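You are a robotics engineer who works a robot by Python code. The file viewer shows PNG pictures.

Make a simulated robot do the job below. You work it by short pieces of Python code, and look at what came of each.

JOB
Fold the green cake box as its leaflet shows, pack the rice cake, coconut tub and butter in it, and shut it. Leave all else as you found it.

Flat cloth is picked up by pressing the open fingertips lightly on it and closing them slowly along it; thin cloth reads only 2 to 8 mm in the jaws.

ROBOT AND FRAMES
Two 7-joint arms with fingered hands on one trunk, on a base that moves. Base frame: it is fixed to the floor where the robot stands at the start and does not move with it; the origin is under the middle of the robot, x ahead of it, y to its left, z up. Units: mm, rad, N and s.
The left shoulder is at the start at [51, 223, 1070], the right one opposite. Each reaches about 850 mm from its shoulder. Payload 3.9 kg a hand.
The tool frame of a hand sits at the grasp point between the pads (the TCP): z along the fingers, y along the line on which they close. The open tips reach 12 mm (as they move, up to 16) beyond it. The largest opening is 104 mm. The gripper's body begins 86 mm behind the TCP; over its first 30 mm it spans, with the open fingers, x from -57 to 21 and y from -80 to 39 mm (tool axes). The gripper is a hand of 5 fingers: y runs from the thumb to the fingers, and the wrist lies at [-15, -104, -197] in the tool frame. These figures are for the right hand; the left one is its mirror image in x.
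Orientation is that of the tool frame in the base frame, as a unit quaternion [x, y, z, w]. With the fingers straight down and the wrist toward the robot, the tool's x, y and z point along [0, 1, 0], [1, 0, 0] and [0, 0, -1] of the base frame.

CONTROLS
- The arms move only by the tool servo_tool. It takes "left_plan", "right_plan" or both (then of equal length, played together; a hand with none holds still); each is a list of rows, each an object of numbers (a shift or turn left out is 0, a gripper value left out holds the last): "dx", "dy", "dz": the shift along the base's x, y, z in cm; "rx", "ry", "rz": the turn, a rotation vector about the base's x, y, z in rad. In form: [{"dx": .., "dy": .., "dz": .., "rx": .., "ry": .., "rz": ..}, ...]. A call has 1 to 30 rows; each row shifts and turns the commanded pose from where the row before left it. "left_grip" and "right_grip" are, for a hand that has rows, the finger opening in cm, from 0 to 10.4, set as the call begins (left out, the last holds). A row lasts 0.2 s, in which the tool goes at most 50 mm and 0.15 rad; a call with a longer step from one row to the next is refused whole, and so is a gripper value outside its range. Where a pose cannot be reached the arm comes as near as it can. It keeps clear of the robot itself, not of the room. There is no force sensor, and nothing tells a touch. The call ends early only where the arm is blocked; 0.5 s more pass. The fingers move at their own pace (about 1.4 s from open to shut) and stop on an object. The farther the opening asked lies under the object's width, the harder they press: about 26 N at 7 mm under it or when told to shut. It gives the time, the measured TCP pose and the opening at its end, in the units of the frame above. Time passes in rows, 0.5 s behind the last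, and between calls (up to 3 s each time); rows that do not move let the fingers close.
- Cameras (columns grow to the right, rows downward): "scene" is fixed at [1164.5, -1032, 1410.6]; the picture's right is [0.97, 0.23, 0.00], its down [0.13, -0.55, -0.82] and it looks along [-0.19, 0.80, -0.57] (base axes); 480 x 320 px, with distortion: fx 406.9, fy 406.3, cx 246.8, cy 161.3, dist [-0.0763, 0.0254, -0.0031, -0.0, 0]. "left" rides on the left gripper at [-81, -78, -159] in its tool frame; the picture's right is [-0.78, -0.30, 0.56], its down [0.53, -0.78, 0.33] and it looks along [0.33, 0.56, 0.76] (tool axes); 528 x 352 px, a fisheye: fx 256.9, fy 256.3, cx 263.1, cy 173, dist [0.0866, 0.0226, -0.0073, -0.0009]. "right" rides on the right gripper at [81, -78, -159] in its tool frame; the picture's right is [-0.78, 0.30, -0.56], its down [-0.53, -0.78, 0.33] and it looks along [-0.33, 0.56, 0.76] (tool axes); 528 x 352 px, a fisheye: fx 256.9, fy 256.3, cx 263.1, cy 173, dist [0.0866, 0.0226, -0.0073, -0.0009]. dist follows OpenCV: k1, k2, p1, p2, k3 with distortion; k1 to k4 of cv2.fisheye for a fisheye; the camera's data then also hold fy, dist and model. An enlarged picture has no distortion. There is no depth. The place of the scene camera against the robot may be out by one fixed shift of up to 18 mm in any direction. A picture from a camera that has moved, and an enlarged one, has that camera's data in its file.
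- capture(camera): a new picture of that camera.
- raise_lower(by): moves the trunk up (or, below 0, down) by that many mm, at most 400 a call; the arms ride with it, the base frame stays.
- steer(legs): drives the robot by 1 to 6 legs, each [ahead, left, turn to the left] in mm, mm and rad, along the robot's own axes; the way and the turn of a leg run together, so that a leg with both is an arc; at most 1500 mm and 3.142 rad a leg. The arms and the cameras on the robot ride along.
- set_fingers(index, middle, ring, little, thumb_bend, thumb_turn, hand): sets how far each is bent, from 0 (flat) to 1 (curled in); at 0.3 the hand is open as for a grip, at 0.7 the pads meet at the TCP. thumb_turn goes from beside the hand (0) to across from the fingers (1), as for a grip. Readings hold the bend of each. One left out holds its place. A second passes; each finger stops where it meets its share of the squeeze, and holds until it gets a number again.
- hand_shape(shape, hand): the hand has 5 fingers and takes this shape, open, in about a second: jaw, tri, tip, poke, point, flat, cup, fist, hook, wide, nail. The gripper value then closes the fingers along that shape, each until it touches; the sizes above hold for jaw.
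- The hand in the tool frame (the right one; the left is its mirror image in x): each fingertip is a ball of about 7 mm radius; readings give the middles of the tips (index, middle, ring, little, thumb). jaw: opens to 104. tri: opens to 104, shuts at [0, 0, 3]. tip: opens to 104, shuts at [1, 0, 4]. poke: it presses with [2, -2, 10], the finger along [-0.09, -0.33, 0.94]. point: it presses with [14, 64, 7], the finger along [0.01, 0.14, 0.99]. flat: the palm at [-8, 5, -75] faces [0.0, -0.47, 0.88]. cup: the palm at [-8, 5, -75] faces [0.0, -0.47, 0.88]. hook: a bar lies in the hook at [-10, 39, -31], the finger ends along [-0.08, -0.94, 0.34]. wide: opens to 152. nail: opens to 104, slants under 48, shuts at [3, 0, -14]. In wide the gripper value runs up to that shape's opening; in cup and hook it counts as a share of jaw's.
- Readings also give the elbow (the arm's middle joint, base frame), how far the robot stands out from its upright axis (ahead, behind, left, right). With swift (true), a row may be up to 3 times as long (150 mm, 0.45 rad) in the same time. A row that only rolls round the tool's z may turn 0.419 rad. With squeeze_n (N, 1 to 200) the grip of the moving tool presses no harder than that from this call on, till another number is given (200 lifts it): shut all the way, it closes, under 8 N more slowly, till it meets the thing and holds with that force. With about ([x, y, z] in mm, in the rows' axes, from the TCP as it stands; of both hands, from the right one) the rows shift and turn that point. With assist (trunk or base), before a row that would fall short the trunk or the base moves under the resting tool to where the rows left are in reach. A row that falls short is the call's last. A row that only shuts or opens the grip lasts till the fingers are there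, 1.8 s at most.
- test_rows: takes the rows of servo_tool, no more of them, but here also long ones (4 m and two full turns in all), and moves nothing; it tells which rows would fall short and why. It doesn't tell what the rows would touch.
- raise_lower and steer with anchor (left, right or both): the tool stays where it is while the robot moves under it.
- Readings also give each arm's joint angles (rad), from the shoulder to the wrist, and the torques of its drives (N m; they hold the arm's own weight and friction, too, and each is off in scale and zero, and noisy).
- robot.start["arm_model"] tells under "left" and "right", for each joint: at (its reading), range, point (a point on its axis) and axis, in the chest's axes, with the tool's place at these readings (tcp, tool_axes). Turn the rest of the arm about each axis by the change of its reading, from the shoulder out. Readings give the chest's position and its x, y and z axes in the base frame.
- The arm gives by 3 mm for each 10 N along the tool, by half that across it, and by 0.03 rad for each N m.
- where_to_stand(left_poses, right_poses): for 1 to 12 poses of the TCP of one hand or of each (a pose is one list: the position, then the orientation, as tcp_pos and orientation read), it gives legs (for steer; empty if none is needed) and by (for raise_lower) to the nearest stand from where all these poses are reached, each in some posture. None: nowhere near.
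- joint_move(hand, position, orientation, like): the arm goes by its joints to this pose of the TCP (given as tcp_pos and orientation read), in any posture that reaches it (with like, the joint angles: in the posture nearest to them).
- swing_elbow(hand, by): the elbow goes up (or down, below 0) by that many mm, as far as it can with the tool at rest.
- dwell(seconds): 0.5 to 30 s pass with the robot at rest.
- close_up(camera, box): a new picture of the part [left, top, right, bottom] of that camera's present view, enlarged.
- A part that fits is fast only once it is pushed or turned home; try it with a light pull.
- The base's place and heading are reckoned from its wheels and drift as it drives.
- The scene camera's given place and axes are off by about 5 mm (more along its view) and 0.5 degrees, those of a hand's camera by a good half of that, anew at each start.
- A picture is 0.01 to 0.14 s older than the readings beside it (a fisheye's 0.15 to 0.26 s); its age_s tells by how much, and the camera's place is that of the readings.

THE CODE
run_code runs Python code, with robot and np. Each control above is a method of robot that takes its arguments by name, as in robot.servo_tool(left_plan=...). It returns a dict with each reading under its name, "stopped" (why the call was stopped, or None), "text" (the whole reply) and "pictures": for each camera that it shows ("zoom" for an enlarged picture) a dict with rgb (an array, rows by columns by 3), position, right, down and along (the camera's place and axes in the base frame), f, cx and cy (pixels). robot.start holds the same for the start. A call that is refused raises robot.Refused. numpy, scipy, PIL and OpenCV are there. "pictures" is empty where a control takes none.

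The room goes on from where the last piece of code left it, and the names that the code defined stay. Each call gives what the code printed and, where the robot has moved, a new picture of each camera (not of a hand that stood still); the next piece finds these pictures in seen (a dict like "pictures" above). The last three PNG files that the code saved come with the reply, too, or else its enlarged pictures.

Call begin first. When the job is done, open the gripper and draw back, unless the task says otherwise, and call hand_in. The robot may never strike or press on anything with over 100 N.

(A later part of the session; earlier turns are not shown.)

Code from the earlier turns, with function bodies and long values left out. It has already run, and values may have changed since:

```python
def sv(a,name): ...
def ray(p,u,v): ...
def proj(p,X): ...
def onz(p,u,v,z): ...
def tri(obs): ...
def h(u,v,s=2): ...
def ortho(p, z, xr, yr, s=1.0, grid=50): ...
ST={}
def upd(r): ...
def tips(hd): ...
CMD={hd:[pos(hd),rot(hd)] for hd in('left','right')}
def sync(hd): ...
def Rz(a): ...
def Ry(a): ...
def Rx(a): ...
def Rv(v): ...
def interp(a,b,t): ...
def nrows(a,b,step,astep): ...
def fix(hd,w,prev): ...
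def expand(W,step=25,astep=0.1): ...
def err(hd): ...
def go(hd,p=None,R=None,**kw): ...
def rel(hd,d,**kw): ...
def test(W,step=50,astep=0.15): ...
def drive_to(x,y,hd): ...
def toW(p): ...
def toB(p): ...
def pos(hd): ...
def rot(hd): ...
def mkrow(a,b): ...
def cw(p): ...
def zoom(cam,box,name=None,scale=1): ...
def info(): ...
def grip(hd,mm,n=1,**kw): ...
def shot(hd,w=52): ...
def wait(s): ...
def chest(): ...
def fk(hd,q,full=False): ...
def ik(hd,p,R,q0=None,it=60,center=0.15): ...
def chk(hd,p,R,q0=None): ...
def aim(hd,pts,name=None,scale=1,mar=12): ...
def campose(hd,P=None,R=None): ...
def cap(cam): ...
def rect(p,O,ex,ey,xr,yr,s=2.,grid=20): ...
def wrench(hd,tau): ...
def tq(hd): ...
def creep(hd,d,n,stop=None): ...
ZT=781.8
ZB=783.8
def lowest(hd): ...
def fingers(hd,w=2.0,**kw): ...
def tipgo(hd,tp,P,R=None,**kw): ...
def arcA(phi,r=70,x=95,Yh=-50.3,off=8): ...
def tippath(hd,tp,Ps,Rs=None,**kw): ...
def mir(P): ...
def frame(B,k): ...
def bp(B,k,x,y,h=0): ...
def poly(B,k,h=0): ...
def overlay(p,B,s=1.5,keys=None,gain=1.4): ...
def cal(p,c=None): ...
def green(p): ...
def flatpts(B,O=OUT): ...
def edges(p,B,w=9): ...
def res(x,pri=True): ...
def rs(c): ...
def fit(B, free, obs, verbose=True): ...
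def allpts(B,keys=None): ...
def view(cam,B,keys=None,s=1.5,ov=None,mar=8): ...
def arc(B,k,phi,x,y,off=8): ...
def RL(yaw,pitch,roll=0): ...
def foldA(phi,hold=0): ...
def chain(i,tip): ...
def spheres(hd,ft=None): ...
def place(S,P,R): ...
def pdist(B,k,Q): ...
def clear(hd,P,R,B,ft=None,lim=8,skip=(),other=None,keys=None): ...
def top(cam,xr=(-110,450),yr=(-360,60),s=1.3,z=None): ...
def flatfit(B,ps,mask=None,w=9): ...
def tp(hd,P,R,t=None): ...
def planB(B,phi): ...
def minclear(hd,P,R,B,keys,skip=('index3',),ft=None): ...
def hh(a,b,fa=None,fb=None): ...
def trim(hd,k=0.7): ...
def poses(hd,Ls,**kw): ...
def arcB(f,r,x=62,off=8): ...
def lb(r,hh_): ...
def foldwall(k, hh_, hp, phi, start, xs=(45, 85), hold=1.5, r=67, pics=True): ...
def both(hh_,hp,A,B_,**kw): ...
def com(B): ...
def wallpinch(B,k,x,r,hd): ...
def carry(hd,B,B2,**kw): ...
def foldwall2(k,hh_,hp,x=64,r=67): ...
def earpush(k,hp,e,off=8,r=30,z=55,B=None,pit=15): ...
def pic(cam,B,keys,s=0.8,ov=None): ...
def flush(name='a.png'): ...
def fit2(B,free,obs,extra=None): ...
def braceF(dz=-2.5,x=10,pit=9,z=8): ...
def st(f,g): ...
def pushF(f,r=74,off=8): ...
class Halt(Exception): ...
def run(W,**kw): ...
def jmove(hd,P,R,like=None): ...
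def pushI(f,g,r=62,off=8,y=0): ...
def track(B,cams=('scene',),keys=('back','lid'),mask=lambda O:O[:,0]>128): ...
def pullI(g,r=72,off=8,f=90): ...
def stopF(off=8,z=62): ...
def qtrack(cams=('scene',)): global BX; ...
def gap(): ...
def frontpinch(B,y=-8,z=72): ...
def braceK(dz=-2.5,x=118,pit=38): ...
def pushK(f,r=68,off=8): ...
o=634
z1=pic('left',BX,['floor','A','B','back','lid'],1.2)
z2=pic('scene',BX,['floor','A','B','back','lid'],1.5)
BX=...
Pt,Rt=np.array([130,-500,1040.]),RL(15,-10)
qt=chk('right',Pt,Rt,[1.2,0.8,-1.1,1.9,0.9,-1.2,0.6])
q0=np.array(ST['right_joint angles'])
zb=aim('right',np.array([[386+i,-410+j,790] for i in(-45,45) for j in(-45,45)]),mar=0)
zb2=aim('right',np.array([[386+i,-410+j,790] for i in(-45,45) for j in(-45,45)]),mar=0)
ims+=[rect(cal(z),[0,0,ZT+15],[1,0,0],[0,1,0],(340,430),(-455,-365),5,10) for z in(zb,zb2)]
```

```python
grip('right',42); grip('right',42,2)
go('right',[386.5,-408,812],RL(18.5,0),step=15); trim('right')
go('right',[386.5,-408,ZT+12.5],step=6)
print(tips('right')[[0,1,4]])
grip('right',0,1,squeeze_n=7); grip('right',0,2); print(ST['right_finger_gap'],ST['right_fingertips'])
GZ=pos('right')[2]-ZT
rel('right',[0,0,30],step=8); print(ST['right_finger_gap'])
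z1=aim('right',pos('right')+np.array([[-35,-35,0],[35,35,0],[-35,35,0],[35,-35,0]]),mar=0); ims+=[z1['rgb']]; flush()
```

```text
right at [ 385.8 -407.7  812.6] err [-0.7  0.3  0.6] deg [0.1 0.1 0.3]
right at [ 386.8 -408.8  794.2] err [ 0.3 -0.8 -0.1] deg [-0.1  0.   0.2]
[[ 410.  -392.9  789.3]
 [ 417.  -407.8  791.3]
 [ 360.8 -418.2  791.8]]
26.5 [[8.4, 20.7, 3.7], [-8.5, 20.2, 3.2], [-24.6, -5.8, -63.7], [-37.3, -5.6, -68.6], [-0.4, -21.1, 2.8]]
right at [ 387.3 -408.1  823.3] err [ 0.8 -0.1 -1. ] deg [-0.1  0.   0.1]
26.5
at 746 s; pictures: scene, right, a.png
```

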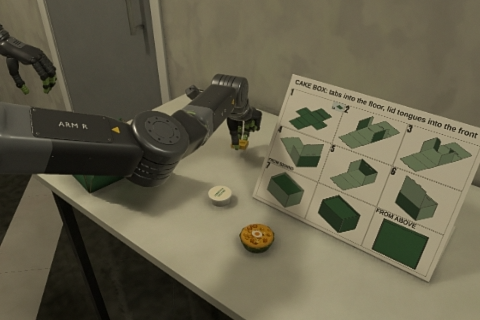

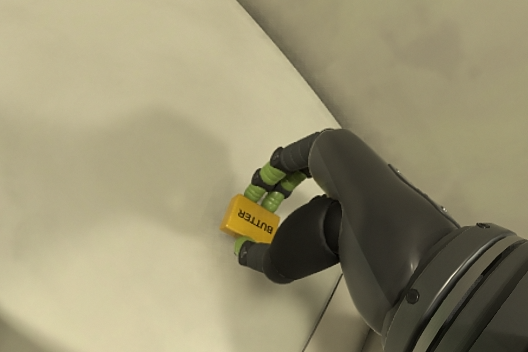

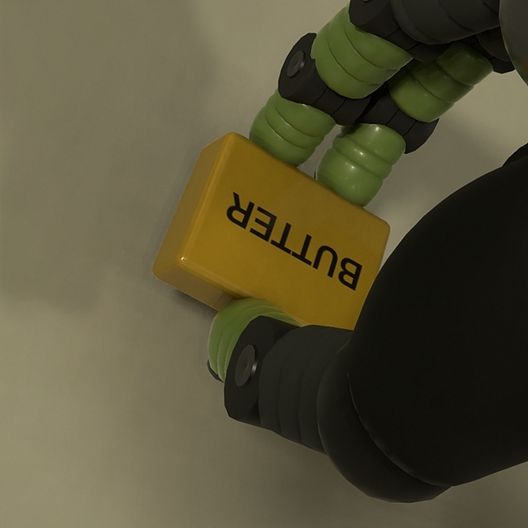

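```python
def inbox(x,y,z,pit=0,dyaw=0): return bp(BX,'floor',x,y,z+1),RL(BX['th']+180+dyaw,pit)
P,R=inbox(66,-45,GZ)
go('right',[350,-380,1000],RL(25,0))
go('right',P+[0,0,200],R); go('right',P+[0,0,135],R); trim('right')
z1=pic('right',BX,['floor','A','B','front'],1.2); z2=pic('left',BX,['floor','A','B','back'],1.2); flush()
```

```text
right at [ 348.7 -380.5  999.7] err [-1.3 -0.5 -0.3] deg [ 0.1  0.  -0.3]
right at [  84.2 -165.2  997.1] err [-0.2 -0.2  0.6] deg [0.1 0.2 0.1]
right at [  84.6 -165.5  932.4] err [ 0.3 -0.5  0.9] deg [-0.1 -0.2 -0.1]
at 753 s; pictures: scene, right, a.png
```

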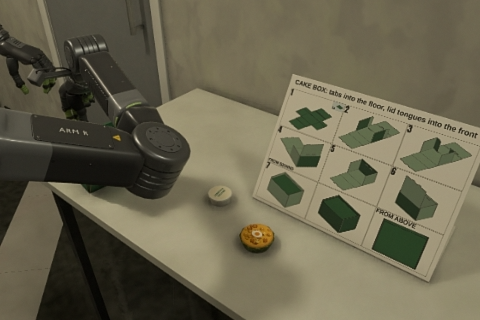

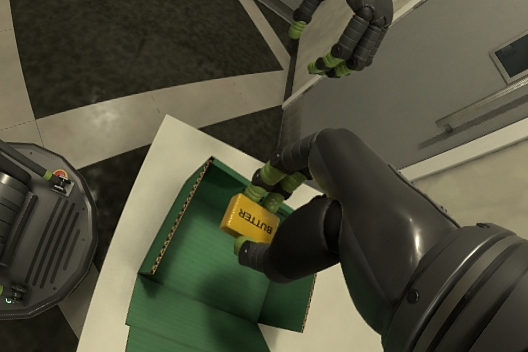

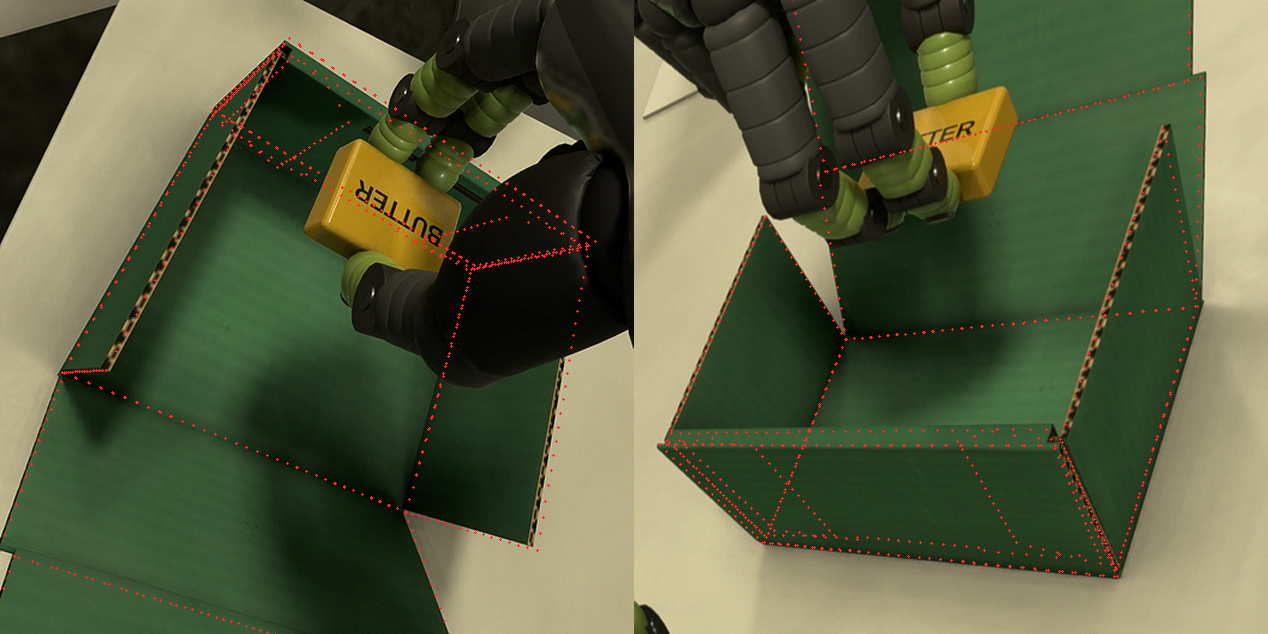

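```python
def TRI(op): return [[7,op/2+6.5,3.6],[-8.5,op/2+7,4],[-25,-7.4,-55],[-36.3,-7.8,-61.7],[0,-op/2-8,2.9]]
P,R=inbox(72,-50,GZ+0.5)
for dz in(60,30,0): print(clear('right',P+[0,0,dz],R,BX,ft=TRI(40),lim=10,keys=['A','B','inner','back','lid']))
print('push',clear('right',*inbox(50,-50,15,-20),BX,ft=TRI(0),lim=12,keys=['A','B','inner','back','lid','floor']),clear('right',*inbox(108,-50,15,-10),BX,ft=TRI(0),lim=12,keys=['A','B','inner','back','lid','floor']))
go('right',P+[0,0,20],R,step=15); trim('right'); go('right',P,R,step=6)
grip('right',40,1); grip('right',40,1)
rel('right',[0,0,45],step=10)
z1=pic('right',BX,['floor'],1.2); flush()
```

```text
['inner-middle2 7']
['inner-middle1 2']
['inner-middle1 2', 'table-middle3 4']
push ['inner-middle1 3', 'lid-wrist -36', 'floor-thumb3 2', 'table-thumb3 4'] ['back-thumb3 7', 'lid-wrist -41', 'floor-thumb3 3', 'table-thumb3 5']
right at [  76.6 -171.2  815.5] err [-1.7 -1.2 -1.5] deg [0.4 0.1 0. ]
right at [  78.4 -169.4  799.8] err [0.1 0.6 2.8] deg [ 0.  -0.2 -0.1]
right at [  78.3 -169.7  842.6] err [-0.   0.3  0.6] deg [ 0.  -0.2 -0.2]
at 759 s; pictures: scene, right, a.png
```

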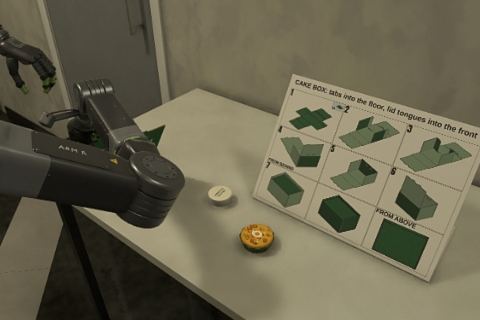

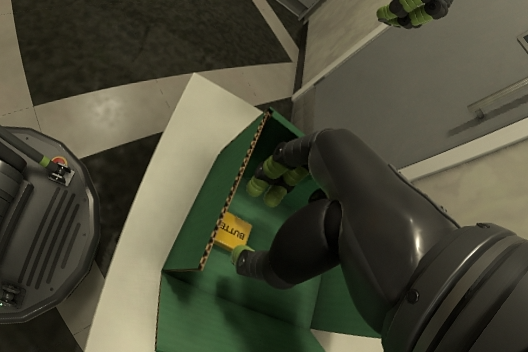

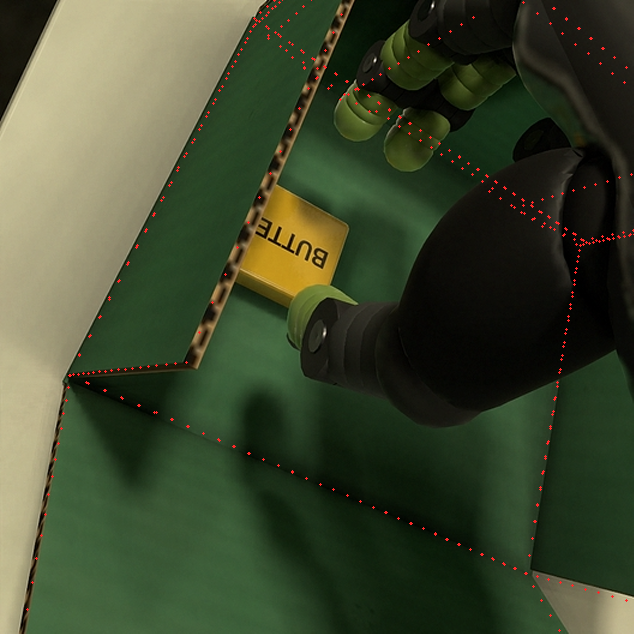

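```python
q=cal(z1); R_,t_=frame(BX,'floor')
for uv in[(348,224),(331,283),(277,186)]: print((onz(q,*h(*uv,1.2),ZB+15)-t_)@R_)
BX=fit2(BX,['x','y','th'],[(z1,1.2,'floor',127,-85.5,65,380),(z1,1.2,'floor',127,85.5,533,571),(z1,1.2,'B',127,-176.3,191,366),(z1,1.2,'floor',0,-86.7,252,18)])
go('right',P+[0,1,1],R,step=10)
grip('right',0,1,squeeze_n=7); grip('right',0,2); print(ST['right_finger_gap'])
P3,R3=inbox(37,-14,GZ+0.5,dyaw=-90); Pm,Rm=inbox(66,-10,GZ+45,dyaw=-45)
for H in((P+[0,0,45],R),(Pm,Rm),(P3+[0,0,40],R3),(P3,R3)): print(clear('right',*H,BX,ft=TRI(40),lim=10,keys=['A','B','inner','back','lid']))
chk('right',P3,R3)
rel('right',[0,0,25],step=8)
```

```text
[ 56.9 -31.1  16. ]
[ 76.7 -29.6  16. ]
[ 58.  -58.7  16. ]
{'x': 139.0, 'y': -107.4, 'th': -99.4, 'A': 90.7, 'eA': 95.1, 'B': 89.0, 'eB': 99.8, 'front': 90, 'strip': 90.0, 'inner': 90.0, 'back': 55.7, 'lid': 2.2} res [1.2 0.5 0.6 0.2]
right at [  79.6 -169.3  799.1] err [ 1.2 -0.3  1.1] deg [ 0.   0.  -0.1]
25.8
['inner-middle1 2']
[]
[]
['inner-palm 8', 'table-middle3 4']
right [ 119.1 -141.6  797. ] e 0.0 margin 0.26 q [0.68, 0.05, -1.17, 1.7, -0.01, -1.75, 1.3] elbow [ -76.4 -419.1  920.1]
right at [  77.7 -167.9  824.7] err [-0.6  1.1  1.7] deg [ 0.  -0.2 -0.2]
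at 763 s; pictures: scene, right
```

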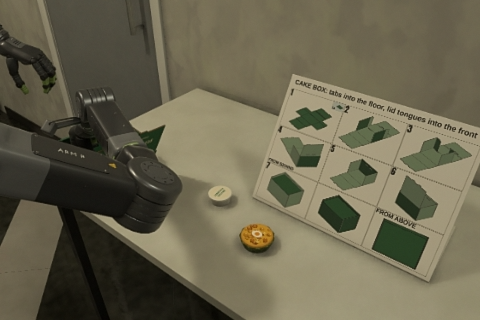

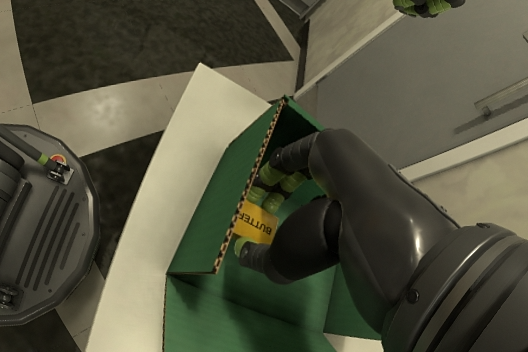

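```python
def forearm(hd,P,R,B,q0=None):
    q,e,m,el=ik(hd,P,R,q0,center=0.03); pts=fk(hd,q,True)[2]
    Q=np.c_[np.linspace(pts[3],pts[5],12),np.full(12,60)]
    return q,round(m,2),round(min(pdist(B,k,Q).min() for k in('lid','back','B','A'))),pts[3]
rel('left',[0,70,0],quiet=True)
q=None
for H in((Pm,Rm),(P3+[0,0,40],R3),(P3,R3)):
    q,*o_=forearm('right',*H,BX,q); print(o_)
    if o_[1]<10: raise Halt()
go('right',*inbox(72,-30,GZ+40),step=12,quiet=True); go('right',Pm,Rm,step=12,astep=0.08,quiet=True); go('right',P3+[0,0,25],R3,step=12,astep=0.08); trim('right')
print(toW(ST['right_elbow']))
go('right',P3,R3,step=6)
grip('right',38,1); grip('right',38,1)
rel('right',[0,0,110],step=15)
z1=pic('right',BX,['floor','front'],1.2,['floor','A','B','inner']); flush()
```

```text
[np.float64(0.59), 6, array([ -41.6, -529.1,  979.8])]
Traceback (most recent call last):
  File "code123", line 10, in <module>
    if o_[1]<10: raise Halt()
                 ^^^^^^^^^^^^
Halt
at 765 s; pictures: scene, left
```

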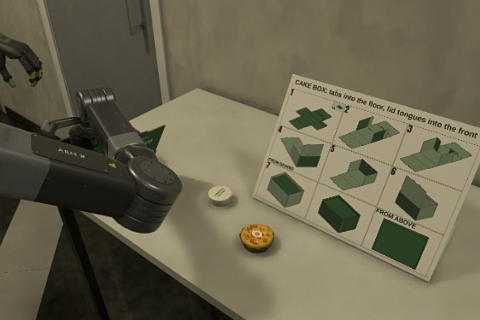

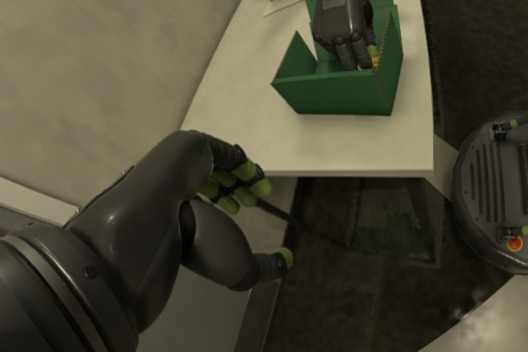

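```python
print(toW(ST['right_elbow']),ST['right_joint angles'])
upd(robot.swing_elbow(hand='right',by=90)); print(toW(ST['right_elbow']),ST['right_joint angles'],err('right')[0])
def armpath(hd,Hs,B):
    q=None; A=CMD[hd]
    for H in Hs:
        for t in(.25,.5,.75,1):
            q,e,m,el=ik(hd,*interp(A,[np.array(H[0],float),H[1]],t),q,it=12,center=0)
        pts=fk(hd,q,True)[2]; Q=np.c_[np.linspace(pts[3],pts[5],12),np.full(12,60)]; A=[np.array(H[0],float),H[1]]
        print('e%.0f m%.2f'%(e,m),'lid',round(min(pdist(B,k,Q).min() for k in('lid','back','B','A'))),el,np.round(q,1))
armpath('right',[(Pm,Rm),(P3+[0,0,40],R3),(P3,R3)],BX)
```

```text
[ -41.4 -555.2  990.3] [0.916, 0.464, -1.229, 1.845, 1.087, -1.079, -0.182]
[   6.6 -561.9 1085.8] [1.295, 0.501, -1.693, 1.843, 1.223, -0.744, 0.003] [-0.3  1.4  1.8]
e0 m0.59 lid 28 [  -1.8 -543.3 1054.8] [ 1.2  0.4 -1.6  1.9  0.6 -1.1  1. ]
e0 m0.24 lid 7 [   2.3 -441.5 1012.7] [ 1.1  0.1 -1.5  1.8  0.4 -1.8  1.7]
e0 m0.33 lid -14 [  -7.2 -441.7  997.5] [ 1.   0.1 -1.5  1.7  0.3 -1.7  1.7]
at 767 s; pictures: scene
```

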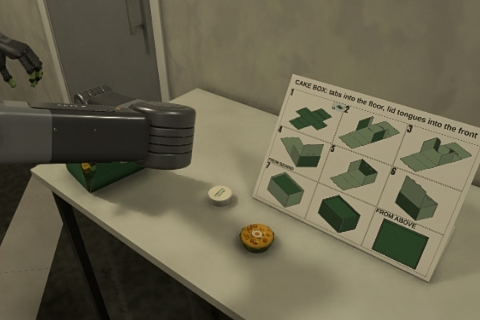

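```python
go('right',*inbox(72,-35,GZ+110),step=15,quiet=True); go('right',P3+[0,0,110],R3,astep=0.08)
print(toW(ST['right_elbow']))
upd(robot.swing_elbow(hand='right',by=100)); print(toW(ST['right_elbow']),ST['right_joint angles'],err('right')[0])
armpath('right',[(P3+[0,0,40],R3),(P3,R3)],BX)
```

```text
right at [ 121.3 -140.9  908.8] err [2.2 0.8 1.8] deg [-0.   0.1 -0.1]
[  36.4 -445.8 1081.5]
[  45.3 -432.2 1187.5] [1.651, 0.086, -1.836, 1.843, 0.941, -1.562, 2.009] [1.9 1.1 1.6]
e0 m0.46 lid 84 [  47.7 -419.9 1143.9] [ 1.5  0.1 -1.9  1.8  0.8 -1.5  2.1]
e0 m0.44 lid 55 [  44.3 -413.6 1119.7] [ 1.5  0.  -2.   1.7  0.7 -1.4  2.1]
at 774 s; pictures: scene, right
```

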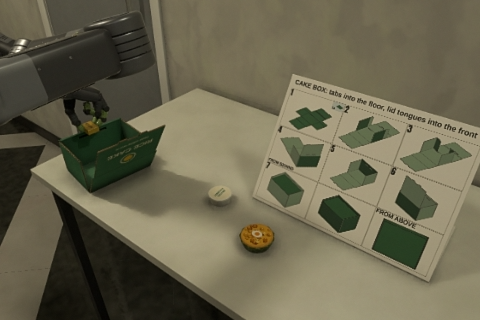

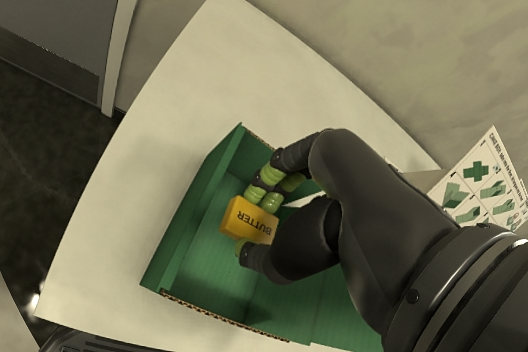

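```python
trim('right')
go('right',P3+[0,0,25],R3,step=15); trim('right'); print(toW(ST['right_elbow']))
go('right',P3+[0,0,1],R3,step=6)
grip('right',38,1); grip('right',38,1)
rel('right',[0,0,110],step=15)
z1=pic('right',BX,['floor','front'],1.2,['floor','A','B','inner']); flush()
```

```text
right at [ 119.2 -140.1  820.8] err [ 0.1  1.5 -1.2] deg [-0.   0.1 -0.1]
[  45.3 -418.4 1130.8]
right at [ 118.2 -142.1  799.6] err [-1.  -0.5  1.6] deg [ 0.  -0.  -0.1]
right at [ 119.5 -141.6  908.2] err [ 0.3 -0.   0.2] deg [-0.   0.1 -0.1]
at 781 s; pictures: scene, right, a.png
```

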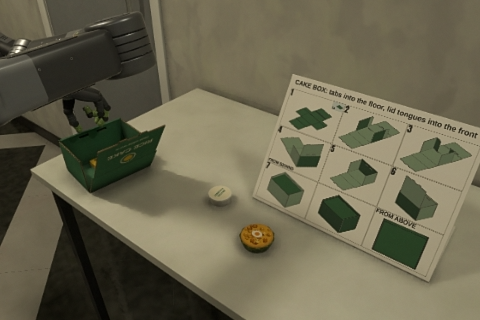

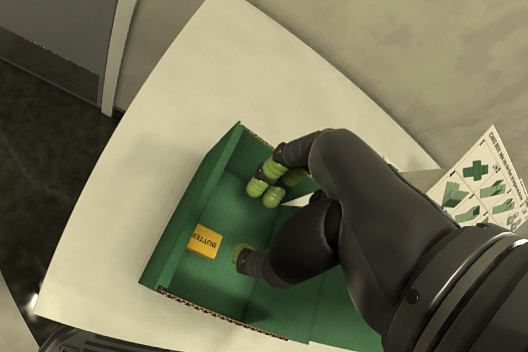

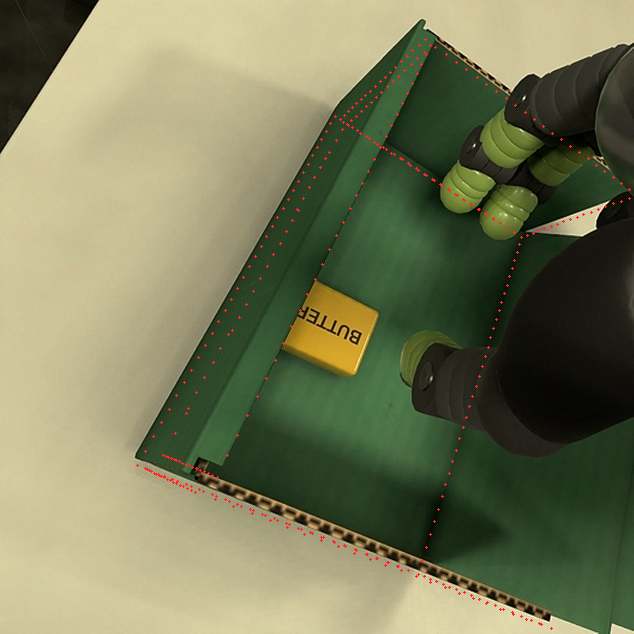

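```python
q=cal(z1); R_,t_=frame(BX,'floor')
for uv in[(378,311),(357,369)]: print((onz(q,*h(*uv,1.2),ZB+15)-t_)@R_)
go('right',[130,-170,1010],RL(10,0),quiet=True)
go('right',[190,-470,1010],RL(45,0),quiet=True); grip('right',70)
go('right',[195,-490,880],RL(48,0)); trim('right'); info()
zb=aim('right',np.array([[204+i,-490+j,800] for i in(-45,45) for j in(-45,45)]),mar=0)
ims+=[rect(cal(zb),[0,0,808],[1,0,0],[0,1,0],(160,250),(-535,-445),5,10)]; flush()
```

```text
[57.4  1.9 16. ]
[ 58.8 -24.7  16. ]
right at [ 193.9 -491.1  880. ] err [-1.1 -1.1  0. ] deg [ 0.2 -0.  -0.1]
robot [-298.8 -202.7    0. ] 0.4 chest [-319.1 -199.9 1176.4] [-293.0, 99.0]
left [ 99.9 118.4 960.9] elbow [-238.4  345.4 1150.8] q [0.829, 1.464, -0.824, 1.974, 1.885, -0.937, -0.616] jaw [0.53, 0.53, 0.53, 0.53, 0.54, 1.0]
right [ 193.9 -491.1  880. ] elbow [-124.2 -713.1 1162.1] q [1.546, 1.145, -1.794, 1.674, 1.796, -0.688, -0.456] tri [0.43, 0.43, 0.95, 0.96, 0.45, 0.99]
at 788 s; pictures: scene, right, a.png
```

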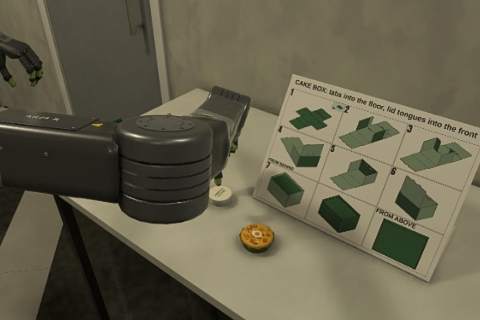

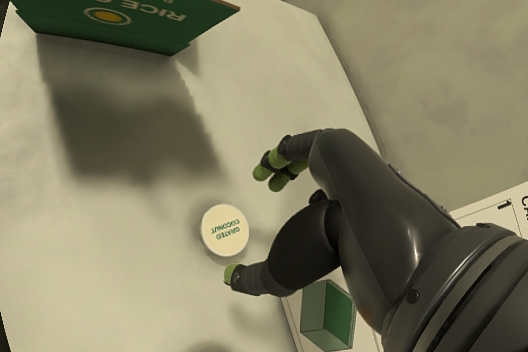

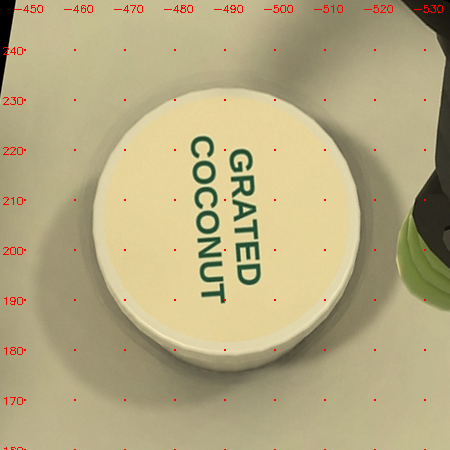

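```python
go('right',[206,-490,835],step=15); trim('right')
go('right',[206,-490,ZT+19],step=8)
grip('right',0,1,squeeze_n=8); grip('right',0,2); print(ST['right_finger_gap'],ST['right_fingertips'])
GZ=pos('right')[2]-ZT; print(GZ)
rel('right',[0,0,30],step=8); print(ST['right_finger_gap'])
z1=aim('right',pos('right')+np.array([[-45,-45,0],[45,45,0],[-45,45,0],[45,-45,0]]),mar=0); ims+=[z1['rgb']]; flush()
P,R=inbox(84,-53,GZ+0.5)
for dz in(60,30,0): print(clear('right',P+[0,0,dz],R,BX,ft=TRI(62),lim=12,keys=['A','B','inner','back','lid']))
armpath('right',[([190,-470,1010],RL(55,0)),(P+[0,0,205],R),(P+[0,0,60],R),(P,R)],BX)
```

```text
right at [ 206.8 -491.6  836.6] err [ 0.8 -1.6  1.6] deg [ 0.1  0.2 -0. ]
right at [ 207.2 -489.8  801.3] err [1.2 0.2 0.5] deg [ 0.  0. -0.]
45.2 [[9.3, 29.1, 4.7], [-7.7, 29.3, 3.6], [-25.0, -6.7, -63.1], [-35.2, -6.7, -67.7], [-0.7, -30.9, 3.2]]
19.40000000000009
right at [ 206.3 -491.   829.9] err [ 0.3 -1.  -0.9] deg [-0.1 -0.  -0. ]
45.2
[]
['inner-middle1 10']
['B-palm 11', 'inner-middle1 10', 'back-thumb3 4', 'table-middle3 11']
e0 m0.81 lid 267 [-123.5 -709.3 1198.6] [ 1.8  1.1 -1.7  1.7  1.9 -1.  -0.5]
e0 m0.52 lid 189 [   2.1 -581.4 1228.7] [ 1.8  0.6 -1.7  2.   1.7 -0.8  0. ]
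e0 m0.58 lid 53 [  12.6 -569.4 1154.4] [ 1.6  0.5 -1.9  1.9  1.4 -0.6  0. ]
e0 m0.63 lid -1 [  12.6 -560.  1119.1] [ 1.4  0.5 -1.9  1.8  1.3 -0.5  0. ]
at 794 s; pictures: scene, right, a.png
```

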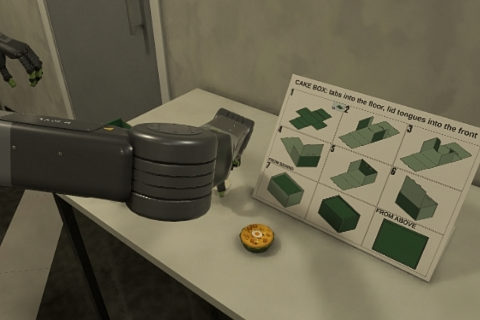

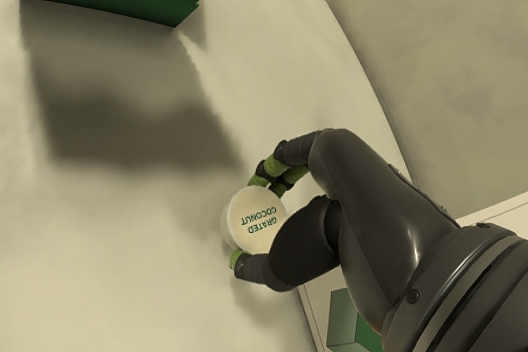

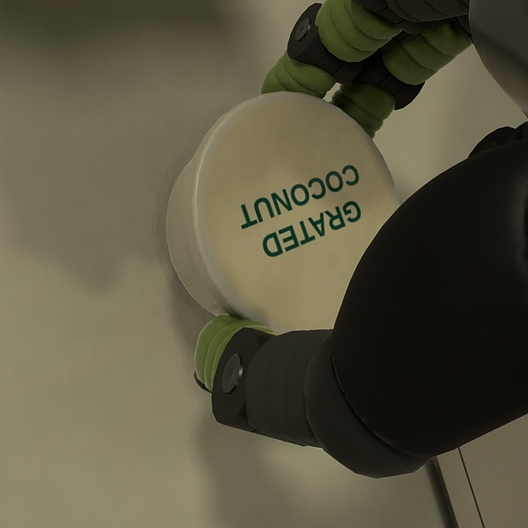

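```python
P,R=inbox(81,-52,GZ+1,pit=2.5)
go('right',[190,-470,1010],RL(55,0),quiet=True); go('right',P+[0,0,205],R); go('right',P+[0,0,110],R); trim('right')
print(toW(ST['right_elbow']))
go('right',P+[0,0,25],R,step=14); trim('right'); 
z1=pic('left',BX,['floor','front','lid'],1.0,['floor','A','B','inner','lid'])
go('right',P,R,step=6)
grip('right',62,1); grip('right',62,1)
rel('right',[0,0,115],step=14)
z2=pic('right',BX,['floor','front'],1.0,['floor','A','B','inner']); flush()
```

```text
right at [  74.1 -178.9 1007.8] err [-0.4 -0.1 -1.4] deg [ 0.  -0.   0.2]
right at [  74.2 -179.9  911.9] err [-0.3 -1.1 -2.3] deg [ 0.  -0.   0.2]
[  19.  -568.5 1183.9]
right at [  74.9 -178.4  830.3] err [0.5 0.4 1.1] deg [ 0.  -0.   0.2]
right at [  74.8 -177.7  803.6] err [ 0.3  1.1 -0.6] deg [0.1 0.1 0.2]
right at [  74.3 -178.8  918.3] err [-0.1  0.  -0.9] deg [ 0.  -0.   0.1]
at 809 s; pictures: scene, right, a.png
```

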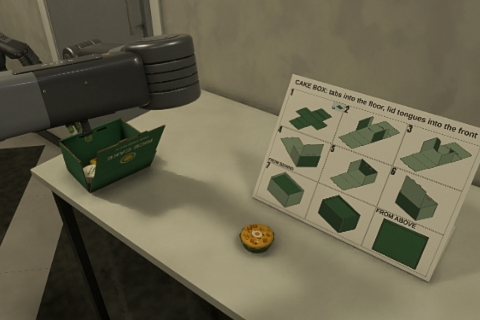

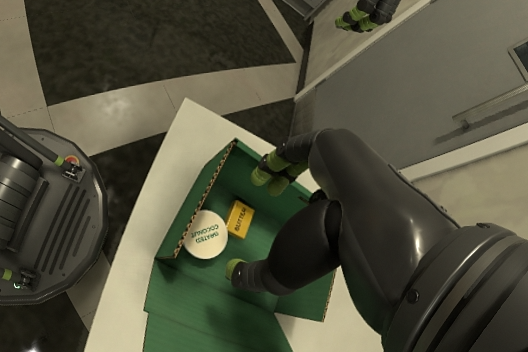

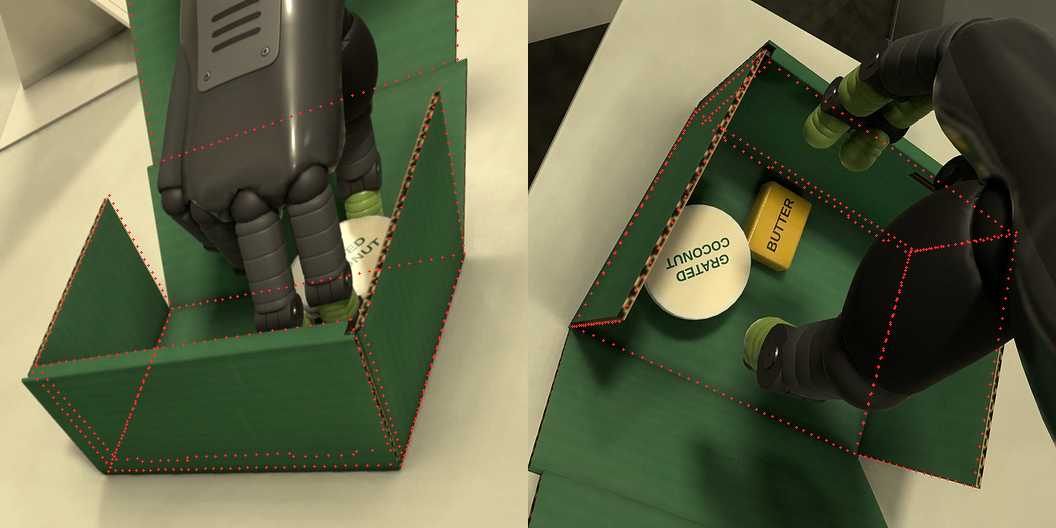

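```python
q=cal(z2); R_,t_=frame(BX,'floor')
TUB=(onz(q,170,262,ZB+26)-t_)@R_; BUT=(onz(q,261,266,ZB+15)-t_)@R_; print(TUB,BUT)
for dy in(0,-10,10):
  for y in(22,27):
    print(dy,y,clear('right',*inbox(84,y,20,2,dy),BX,ft=TRI(80),lim=9,keys=['A','B','inner','back','lid']))
go('right',[80,-190,1010],RL(75,0),quiet=True)
go('right',[140,-600,1010],RL(45,0),quiet=True); grip('right',90)
go('right',[137,-637,885],RL(40,0)); trim('right'); info()
zb=aim('right',np.array([[147+i,-637+j,800] for i in(-55,55) for j in(-55,55)]),mar=0)
ims+=[rect(cal(zb),[0,0,805],[1,0,0],[0,1,0],(95,205),(-690,-580),4.5,10)]; flush()
```

```text
[ 81.6 -52.6  27. ] [57.5 -1.5 16. ]
0 22 ['A-palm 3', 'inner-middle1 6', 'back-thumb3 -2']
0 27 ['A-palm -1', 'inner-middle1 6', 'back-thumb3 -2']
-10 22 ['A-palm 1', 'inner-middle1 9', 'back-thumb3 -1']
-10 27 ['A-palm -3', 'inner-middle1 9', 'back-thumb3 -1']
10 22 ['A-palm 6', 'inner-middle1 5', 'back-thumb3 -1']
10 27 ['A-palm 2', 'inner-middle1 5', 'back-thumb3 -1']
right at [ 137.4 -636.6  883. ] err [ 0.4  0.4 -2. ] deg [ 0.1 -0.1  0.2]
robot [-298.8 -202.7    0. ] 0.4 chest [-320.5 -200.2 1184.1] [-298.0, 93.0]
left [ 99.  117.8 960.1] elbow [-237.6  347.4 1153.3] q [0.761, 1.452, -0.775, 1.965, 1.871, -0.932, -0.621] jaw [0.53, 0.53, 0.53, 0.53, 0.54, 1.0]
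right [ 137.4 -636.6  883. ] elbow [-220.5 -745.4 1170.9] q [1.408, 1.452, -1.672, 1.618, 1.99, -0.752, -0.778] tri [0.35, 0.35, 0.95, 0.96, 0.36, 0.98]
at 817 s; pictures: scene, right, a.png
```

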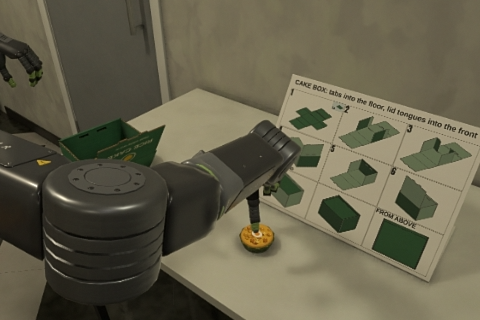

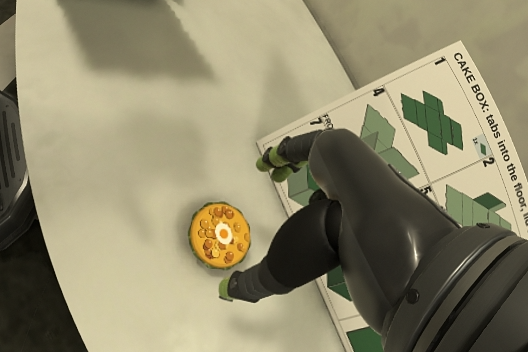

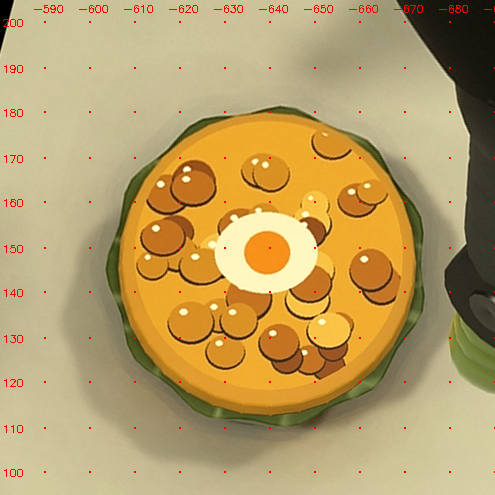

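```python
go('right',[146.5,-639,835],step=15); trim('right')
go('right',[146.5,-639,ZT+19.5],step=8)
grip('right',0,1,squeeze_n=8); grip('right',0,2); print(ST['right_finger_gap'],ST['right_fingertips'])
GZ=pos('right')[2]-ZT; print(GZ)
rel('right',[0,0,30],step=6); wait(1); print(ST['right_finger_gap'])
z1=aim('right',pos('right')+np.array([[-50,-50,0],[50,50,0],[-50,50,0],[50,-50,0]]),mar=0); ims+=[z1['rgb']]; flush()
P,R=inbox(83,24,GZ+1,pit=2.5,dyaw=10)
for dz in(60,30,0): print(clear('right',P+[0,0,dz],R,BX,ft=TRI(73),lim=12,keys=['A','B','inner','back','lid']))
armpath('right',[([140,-600,1010],RL(55,0)),(P+[0,0,205],R),(P+[0,0,60],R),(P,R)],BX)
```

```text
right at [ 146.1 -639.1  836.5] err [-0.4 -0.1  1.5] deg [ 0.  -0.   0.1]
right at [ 146.3 -639.1  801.2] err [-0.2 -0.1 -0.1] deg [-0.1 -0.1  0. ]
61.9 [[8.9, 36.6, 4.9], [-9.3, 37.5, 3.5], [-24.6, -6.7, -62.3], [-35.2, -7.4, -67.8], [0.1, -38.0, 3.4]]
19.100000000000023
right at [ 147.6 -638.5  830.1] err [ 1.1  0.5 -1.2] deg [-0.1 -0.1  0. ]
52.8
['inner-middle2 9']
['A-little1 11', 'inner-middle1 5']
['A-palm 5', 'inner-middle1 5', 'back-thumb3 2', 'table-middle3 9']
e0 m0.82 lid 365 [-205.7 -742.4 1181.6] [ 1.6  1.4 -1.5  1.6  2.  -1.2 -0.8]
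e0 m0.88 lid 187 [  20.2 -554.4 1194.9] [ 1.7  0.5 -1.5  1.6  1.9 -1.1 -0.5]
e0 m0.86 lid 57 [  18.3 -547.8 1121.9] [ 1.4  0.5 -1.7  1.6  1.7 -0.9 -0.6]
e0 m0.82 lid 3 [  14.5 -537.8 1089.7] [ 1.3  0.4 -1.7  1.5  1.7 -0.8 -0.7]
at 825 s; pictures: scene, right, a.png
```

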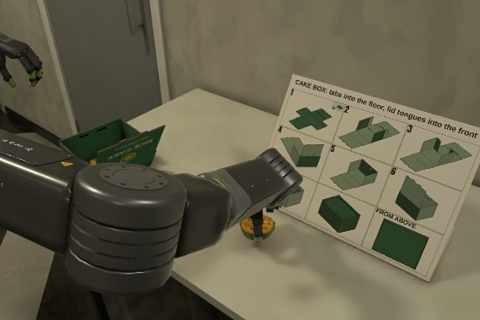

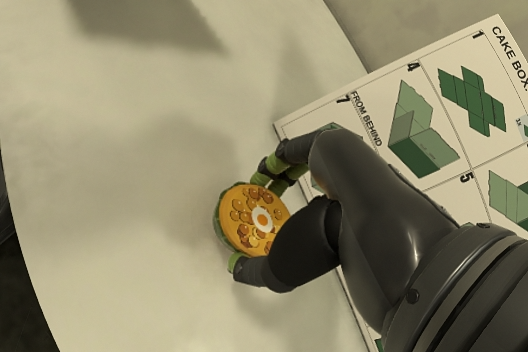

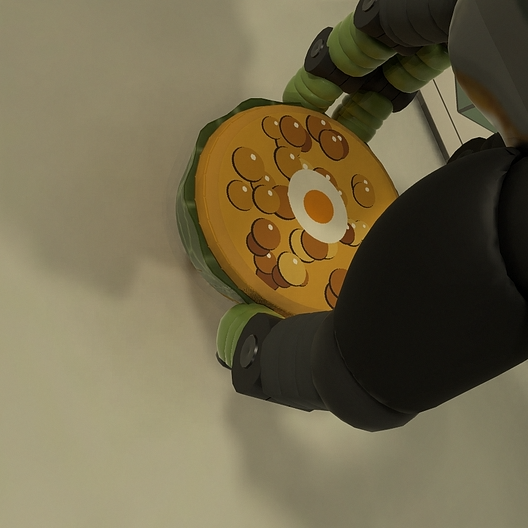

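```python
info()
r=robot.dwell(seconds=0.5)
print(r['text'])
a=robot.capture(camera='right'); b=robot.capture(camera='scene')
from PIL import Image
Image.fromarray(a['pictures']['right']['rgb']).resize((1056,704),Image.LANCZOS).save('a.png')
Image.fromarray(b['pictures']['scene']['rgb']).resize((960,640),Image.LANCZOS).save('b.png')
```

```text
robot [-298.8 -202.7    0. ] 0.4 chest [-319.5 -201.1 1178.6] [-293.0, 99.0]
left [ 99.1 117.9 960.1] elbow [-235.4  346.5 1149.5] q [0.757, 1.454, -0.756, 1.97, 1.873, -0.942, -0.616] jaw [0.53, 0.53, 0.53, 0.53, 0.54, 1.0]
right [ 147.6 -638.4  829.7] elbow [-201.1 -739.  1152.4] q [1.316, 1.377, -1.7, 1.52, 2.068, -0.649, -0.892] tri [0.5, 0.49, 1.0, 1.0, 0.5, 1.0]
clock: 825.4
left_tcp_pos: [369.8, -164.0, 960.1]
left_orientation: [0.644, 0.764, 0.034, 0.028]
left_finger_gap: 43.1
left_shape: jaw
left_bend: [0.53, 0.53, 0.53, 0.53, 0.54, 1.0]
left_fingertips: [[-6.4, 28.9, 3.6], [10.7, 28.3, 3.9], [26.6, 29.7, 1.2], [42.9, 32.6, -12.0], [0.2, -30.1, 2.9]]
left_joint angles: [0.757, 1.454, -0.756, 1.97, 1.873, -0.942, -0.616]
left_joint torques: [9.78, 4.74, 6.96, 0.34, 0.33, 0.65, 0.07]
left_elbow: [20.1, -368.7, 1149.5]
right_tcp_pos: [1074.2, -443.3, 829.7]
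right_orientation: [-0.131, 0.991, 0.001, 0.001]
right_finger_gap: 52.8
right_shape: tri
right_bend: [0.5, 0.49, 1.0, 1.0, 0.5, 1.0]
right_fingertips: [[7.8, 32.5, 3.7], [-9.1, 34.3, 3.9], [-24.7, -5.3, -64.9], [-37.1, -6.7, -70.9], [0.2, -34.2, 2.7]]
right_joint angles: [1.316, 1.377, -1.7, 1.52, 2.068, -0.649, -0.892]
right_joint torques: [9.92, 4.32, 6.51, 0.26, 0.25, 0.44, -0.11]
right_elbow: [1016.2, -801.6, 1152.4]
trunk travel left (down, up): [-293.0, 99.0]
robot x, y, heading: [489.6, -660.8, 1.136]
stands out: [509.0, 371.0, 614.0, 600.0]
chest position: [479.3, -678.8, 1178.6]
chest axes: [[0.4238, 0.9051, -0.0359], [-0.9056, 0.4241, 0.0003], [0.0155, 0.0324, 0.9994]]
at 825 s; pictures: scene, a.png, b.png
```

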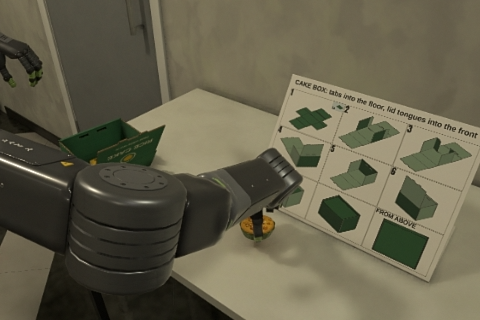

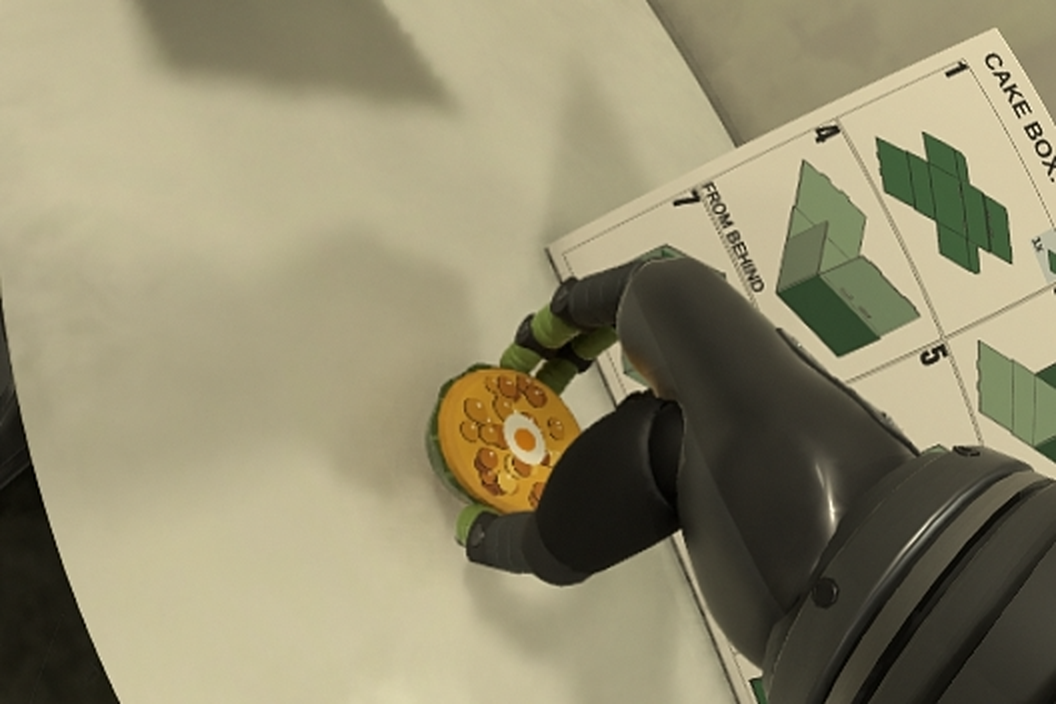

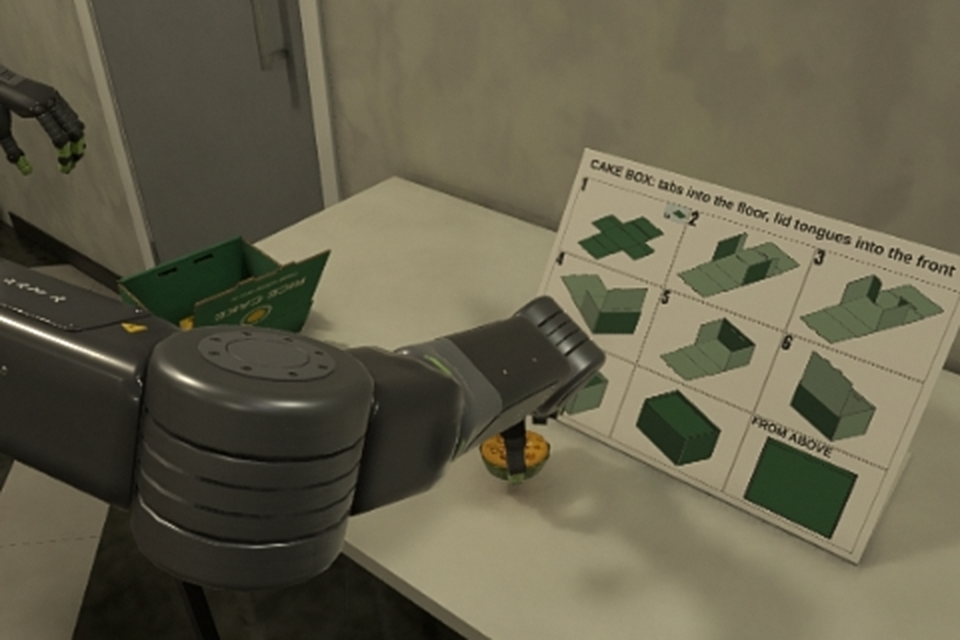

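```python
a=robot.close_up(camera='scene',box=[228,200,288,260])
b=robot.close_up(camera='right',box=[200,160,320,290])
Image.fromarray(a['pictures']['zoom']['rgb']).save('a.png')
Image.fromarray(b['pictures']['zoom']['rgb']).save('b.png')
ZA=a['pictures']['zoom'];ZBp=b['pictures']['zoom']
print(ZA['rgb'].shape,ZBp['rgb'].shape)
```

```text
(320, 480, 3) (528, 528, 3)
at 825 s; pictures: a.png, b.png
```

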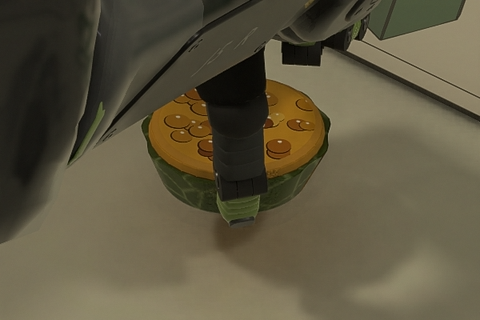

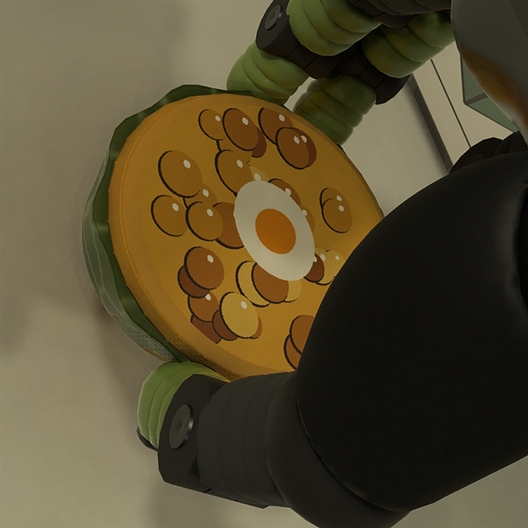

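```python
z1=zoom('scene',[228,200,288,260]); z2=zoom('right',[200,160,320,290])
p1=cal(z1); p2=cal(z2)
print(z1['rgb'].shape,z2['rgb'].shape)
from scipy.optimize import least_squares
# outline of the orange top
o1=[(150,135),(160,155),(185,170),(212,178),(275,174),(305,160),(322,142),(323,122),(310,100),(290,87),(270,81)]
o2=[(215,95),(180,100),(150,112),(125,140),(110,190),(110,240),(125,290),(160,335),(200,362),(240,378),(370,205),(345,165),(310,128),(265,102)]
def res(v):
    c=v[:3]; n=np.array([v[3],v[4],1.]); n/=np.linalg.norm(n); r=[]
    for p,o in((p1,o1),(p2,o2)):
        for u,w in o:
            d=ray(p,u,w); t=((c-p['position'])@n)/(d@n); X=p['position']+t*d
            r.append(np.linalg.norm(X-c)-v[5])
    return r
s=least_squares(res,[147,-638,850,0,0,32]); print(s.x.round(2),np.round(s.fun,1))
print(rot('right').T@(s.x[:3]-pos('right')))
print(tips('right').round(1))
print('yolk',onz(p2,275,232,s.x[2]).round(1))
print('thumb tip px',proj(p1,tips('right')[4]),proj(p2,tips('right')[[0,1,4]]))
```

```text
(320, 480, 3) (528, 528, 3)
[ 145.3 -639.2  838.3    0.1    0.2   30.9] [ 3.5  1.6 -0.3 -0.3  0.6  1.2  1.4  0.2  0.5  1.8  2.7 -1.5 -1.   0.
  0.2 -0.1  0.2  0.3 -0.6 -1.9 -2.5 -1.3 -1.8 -1.6 -1.3]
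[ 0.8 -2.3 -8.6]
[[ 167.3 -611.4  826. ]
 [ 179.6 -623.2  825.9]
 [ 159.3 -660.6  894.6]
 [ 166.2 -671.   900.7]
 [ 121.3 -660.3  826.9]]
yolk [ 148.6 -640.6  838.3]
thumb tip px [248.9 213.3] [[252.5  85.9]
 [313.6 119.2]
 [174.2 400.5]]
at 825 s; pictures: 739_zoom.png, 740_zoom.png
```

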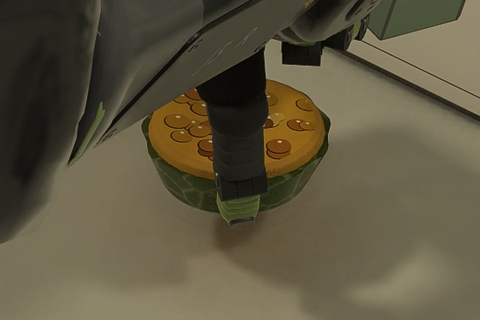

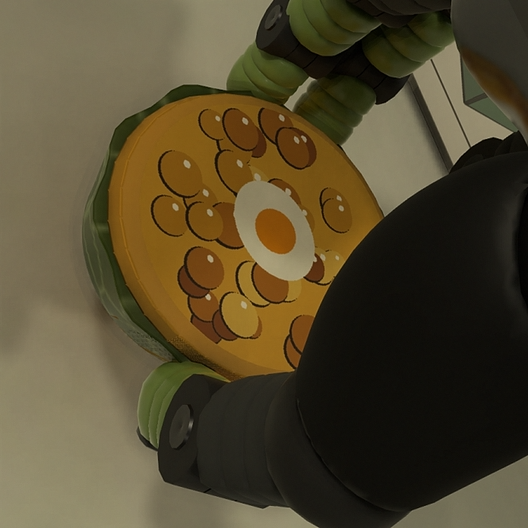

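```python
P,R=inbox(83,24,GZ+1,pit=2.5,dyaw=10); print(P.round(1))
poses('right',[(np.array([147.6,-638.5,900.]),RL(40,0)),(np.array([140,-600,1010.]),RL(55,0))],step=25)
print(ST['right_finger_gap'])
poses('right',[(P+[0,0,205],R)],step=30)
print(ST['right_finger_gap'])
info()
pic('scene',BX,None,1.5); pic('right',BX,None,1.2); flush()
```

```text
[ 149.1 -193.2  803.9]
right at [ 140.6 -599.3 1009.7] err [ 0.6  0.7 -0.3] deg [-0.  -0.3 -0.4]
52.0
right at [ 148.9 -192.2 1008. ] err [-0.2  1.  -0.9] deg [ 0.4 -0.  -0.3]
51.7
robot [-298.8 -202.7    0. ] 0.4 chest [-318.9 -198.7 1178.9] [-293.0, 99.0]
left [ 99.3 119.  961. ] elbow [-237.   344.7 1148.2] q [0.756, 1.452, -0.757, 1.97, 1.871, -0.941, -0.614] jaw [0.53, 0.53, 0.53, 0.53, 0.54, 1.0]
right [ 148.9 -192.2 1008. ] elbow [  19.2 -559.9 1195.4] q [1.658, 0.485, -1.546, 1.623, 1.894, -1.066, -0.499] tri [0.5, 0.49, 1.0, 1.0, 0.51, 1.0]
at 832 s; pictures: scene, right, a.png
```

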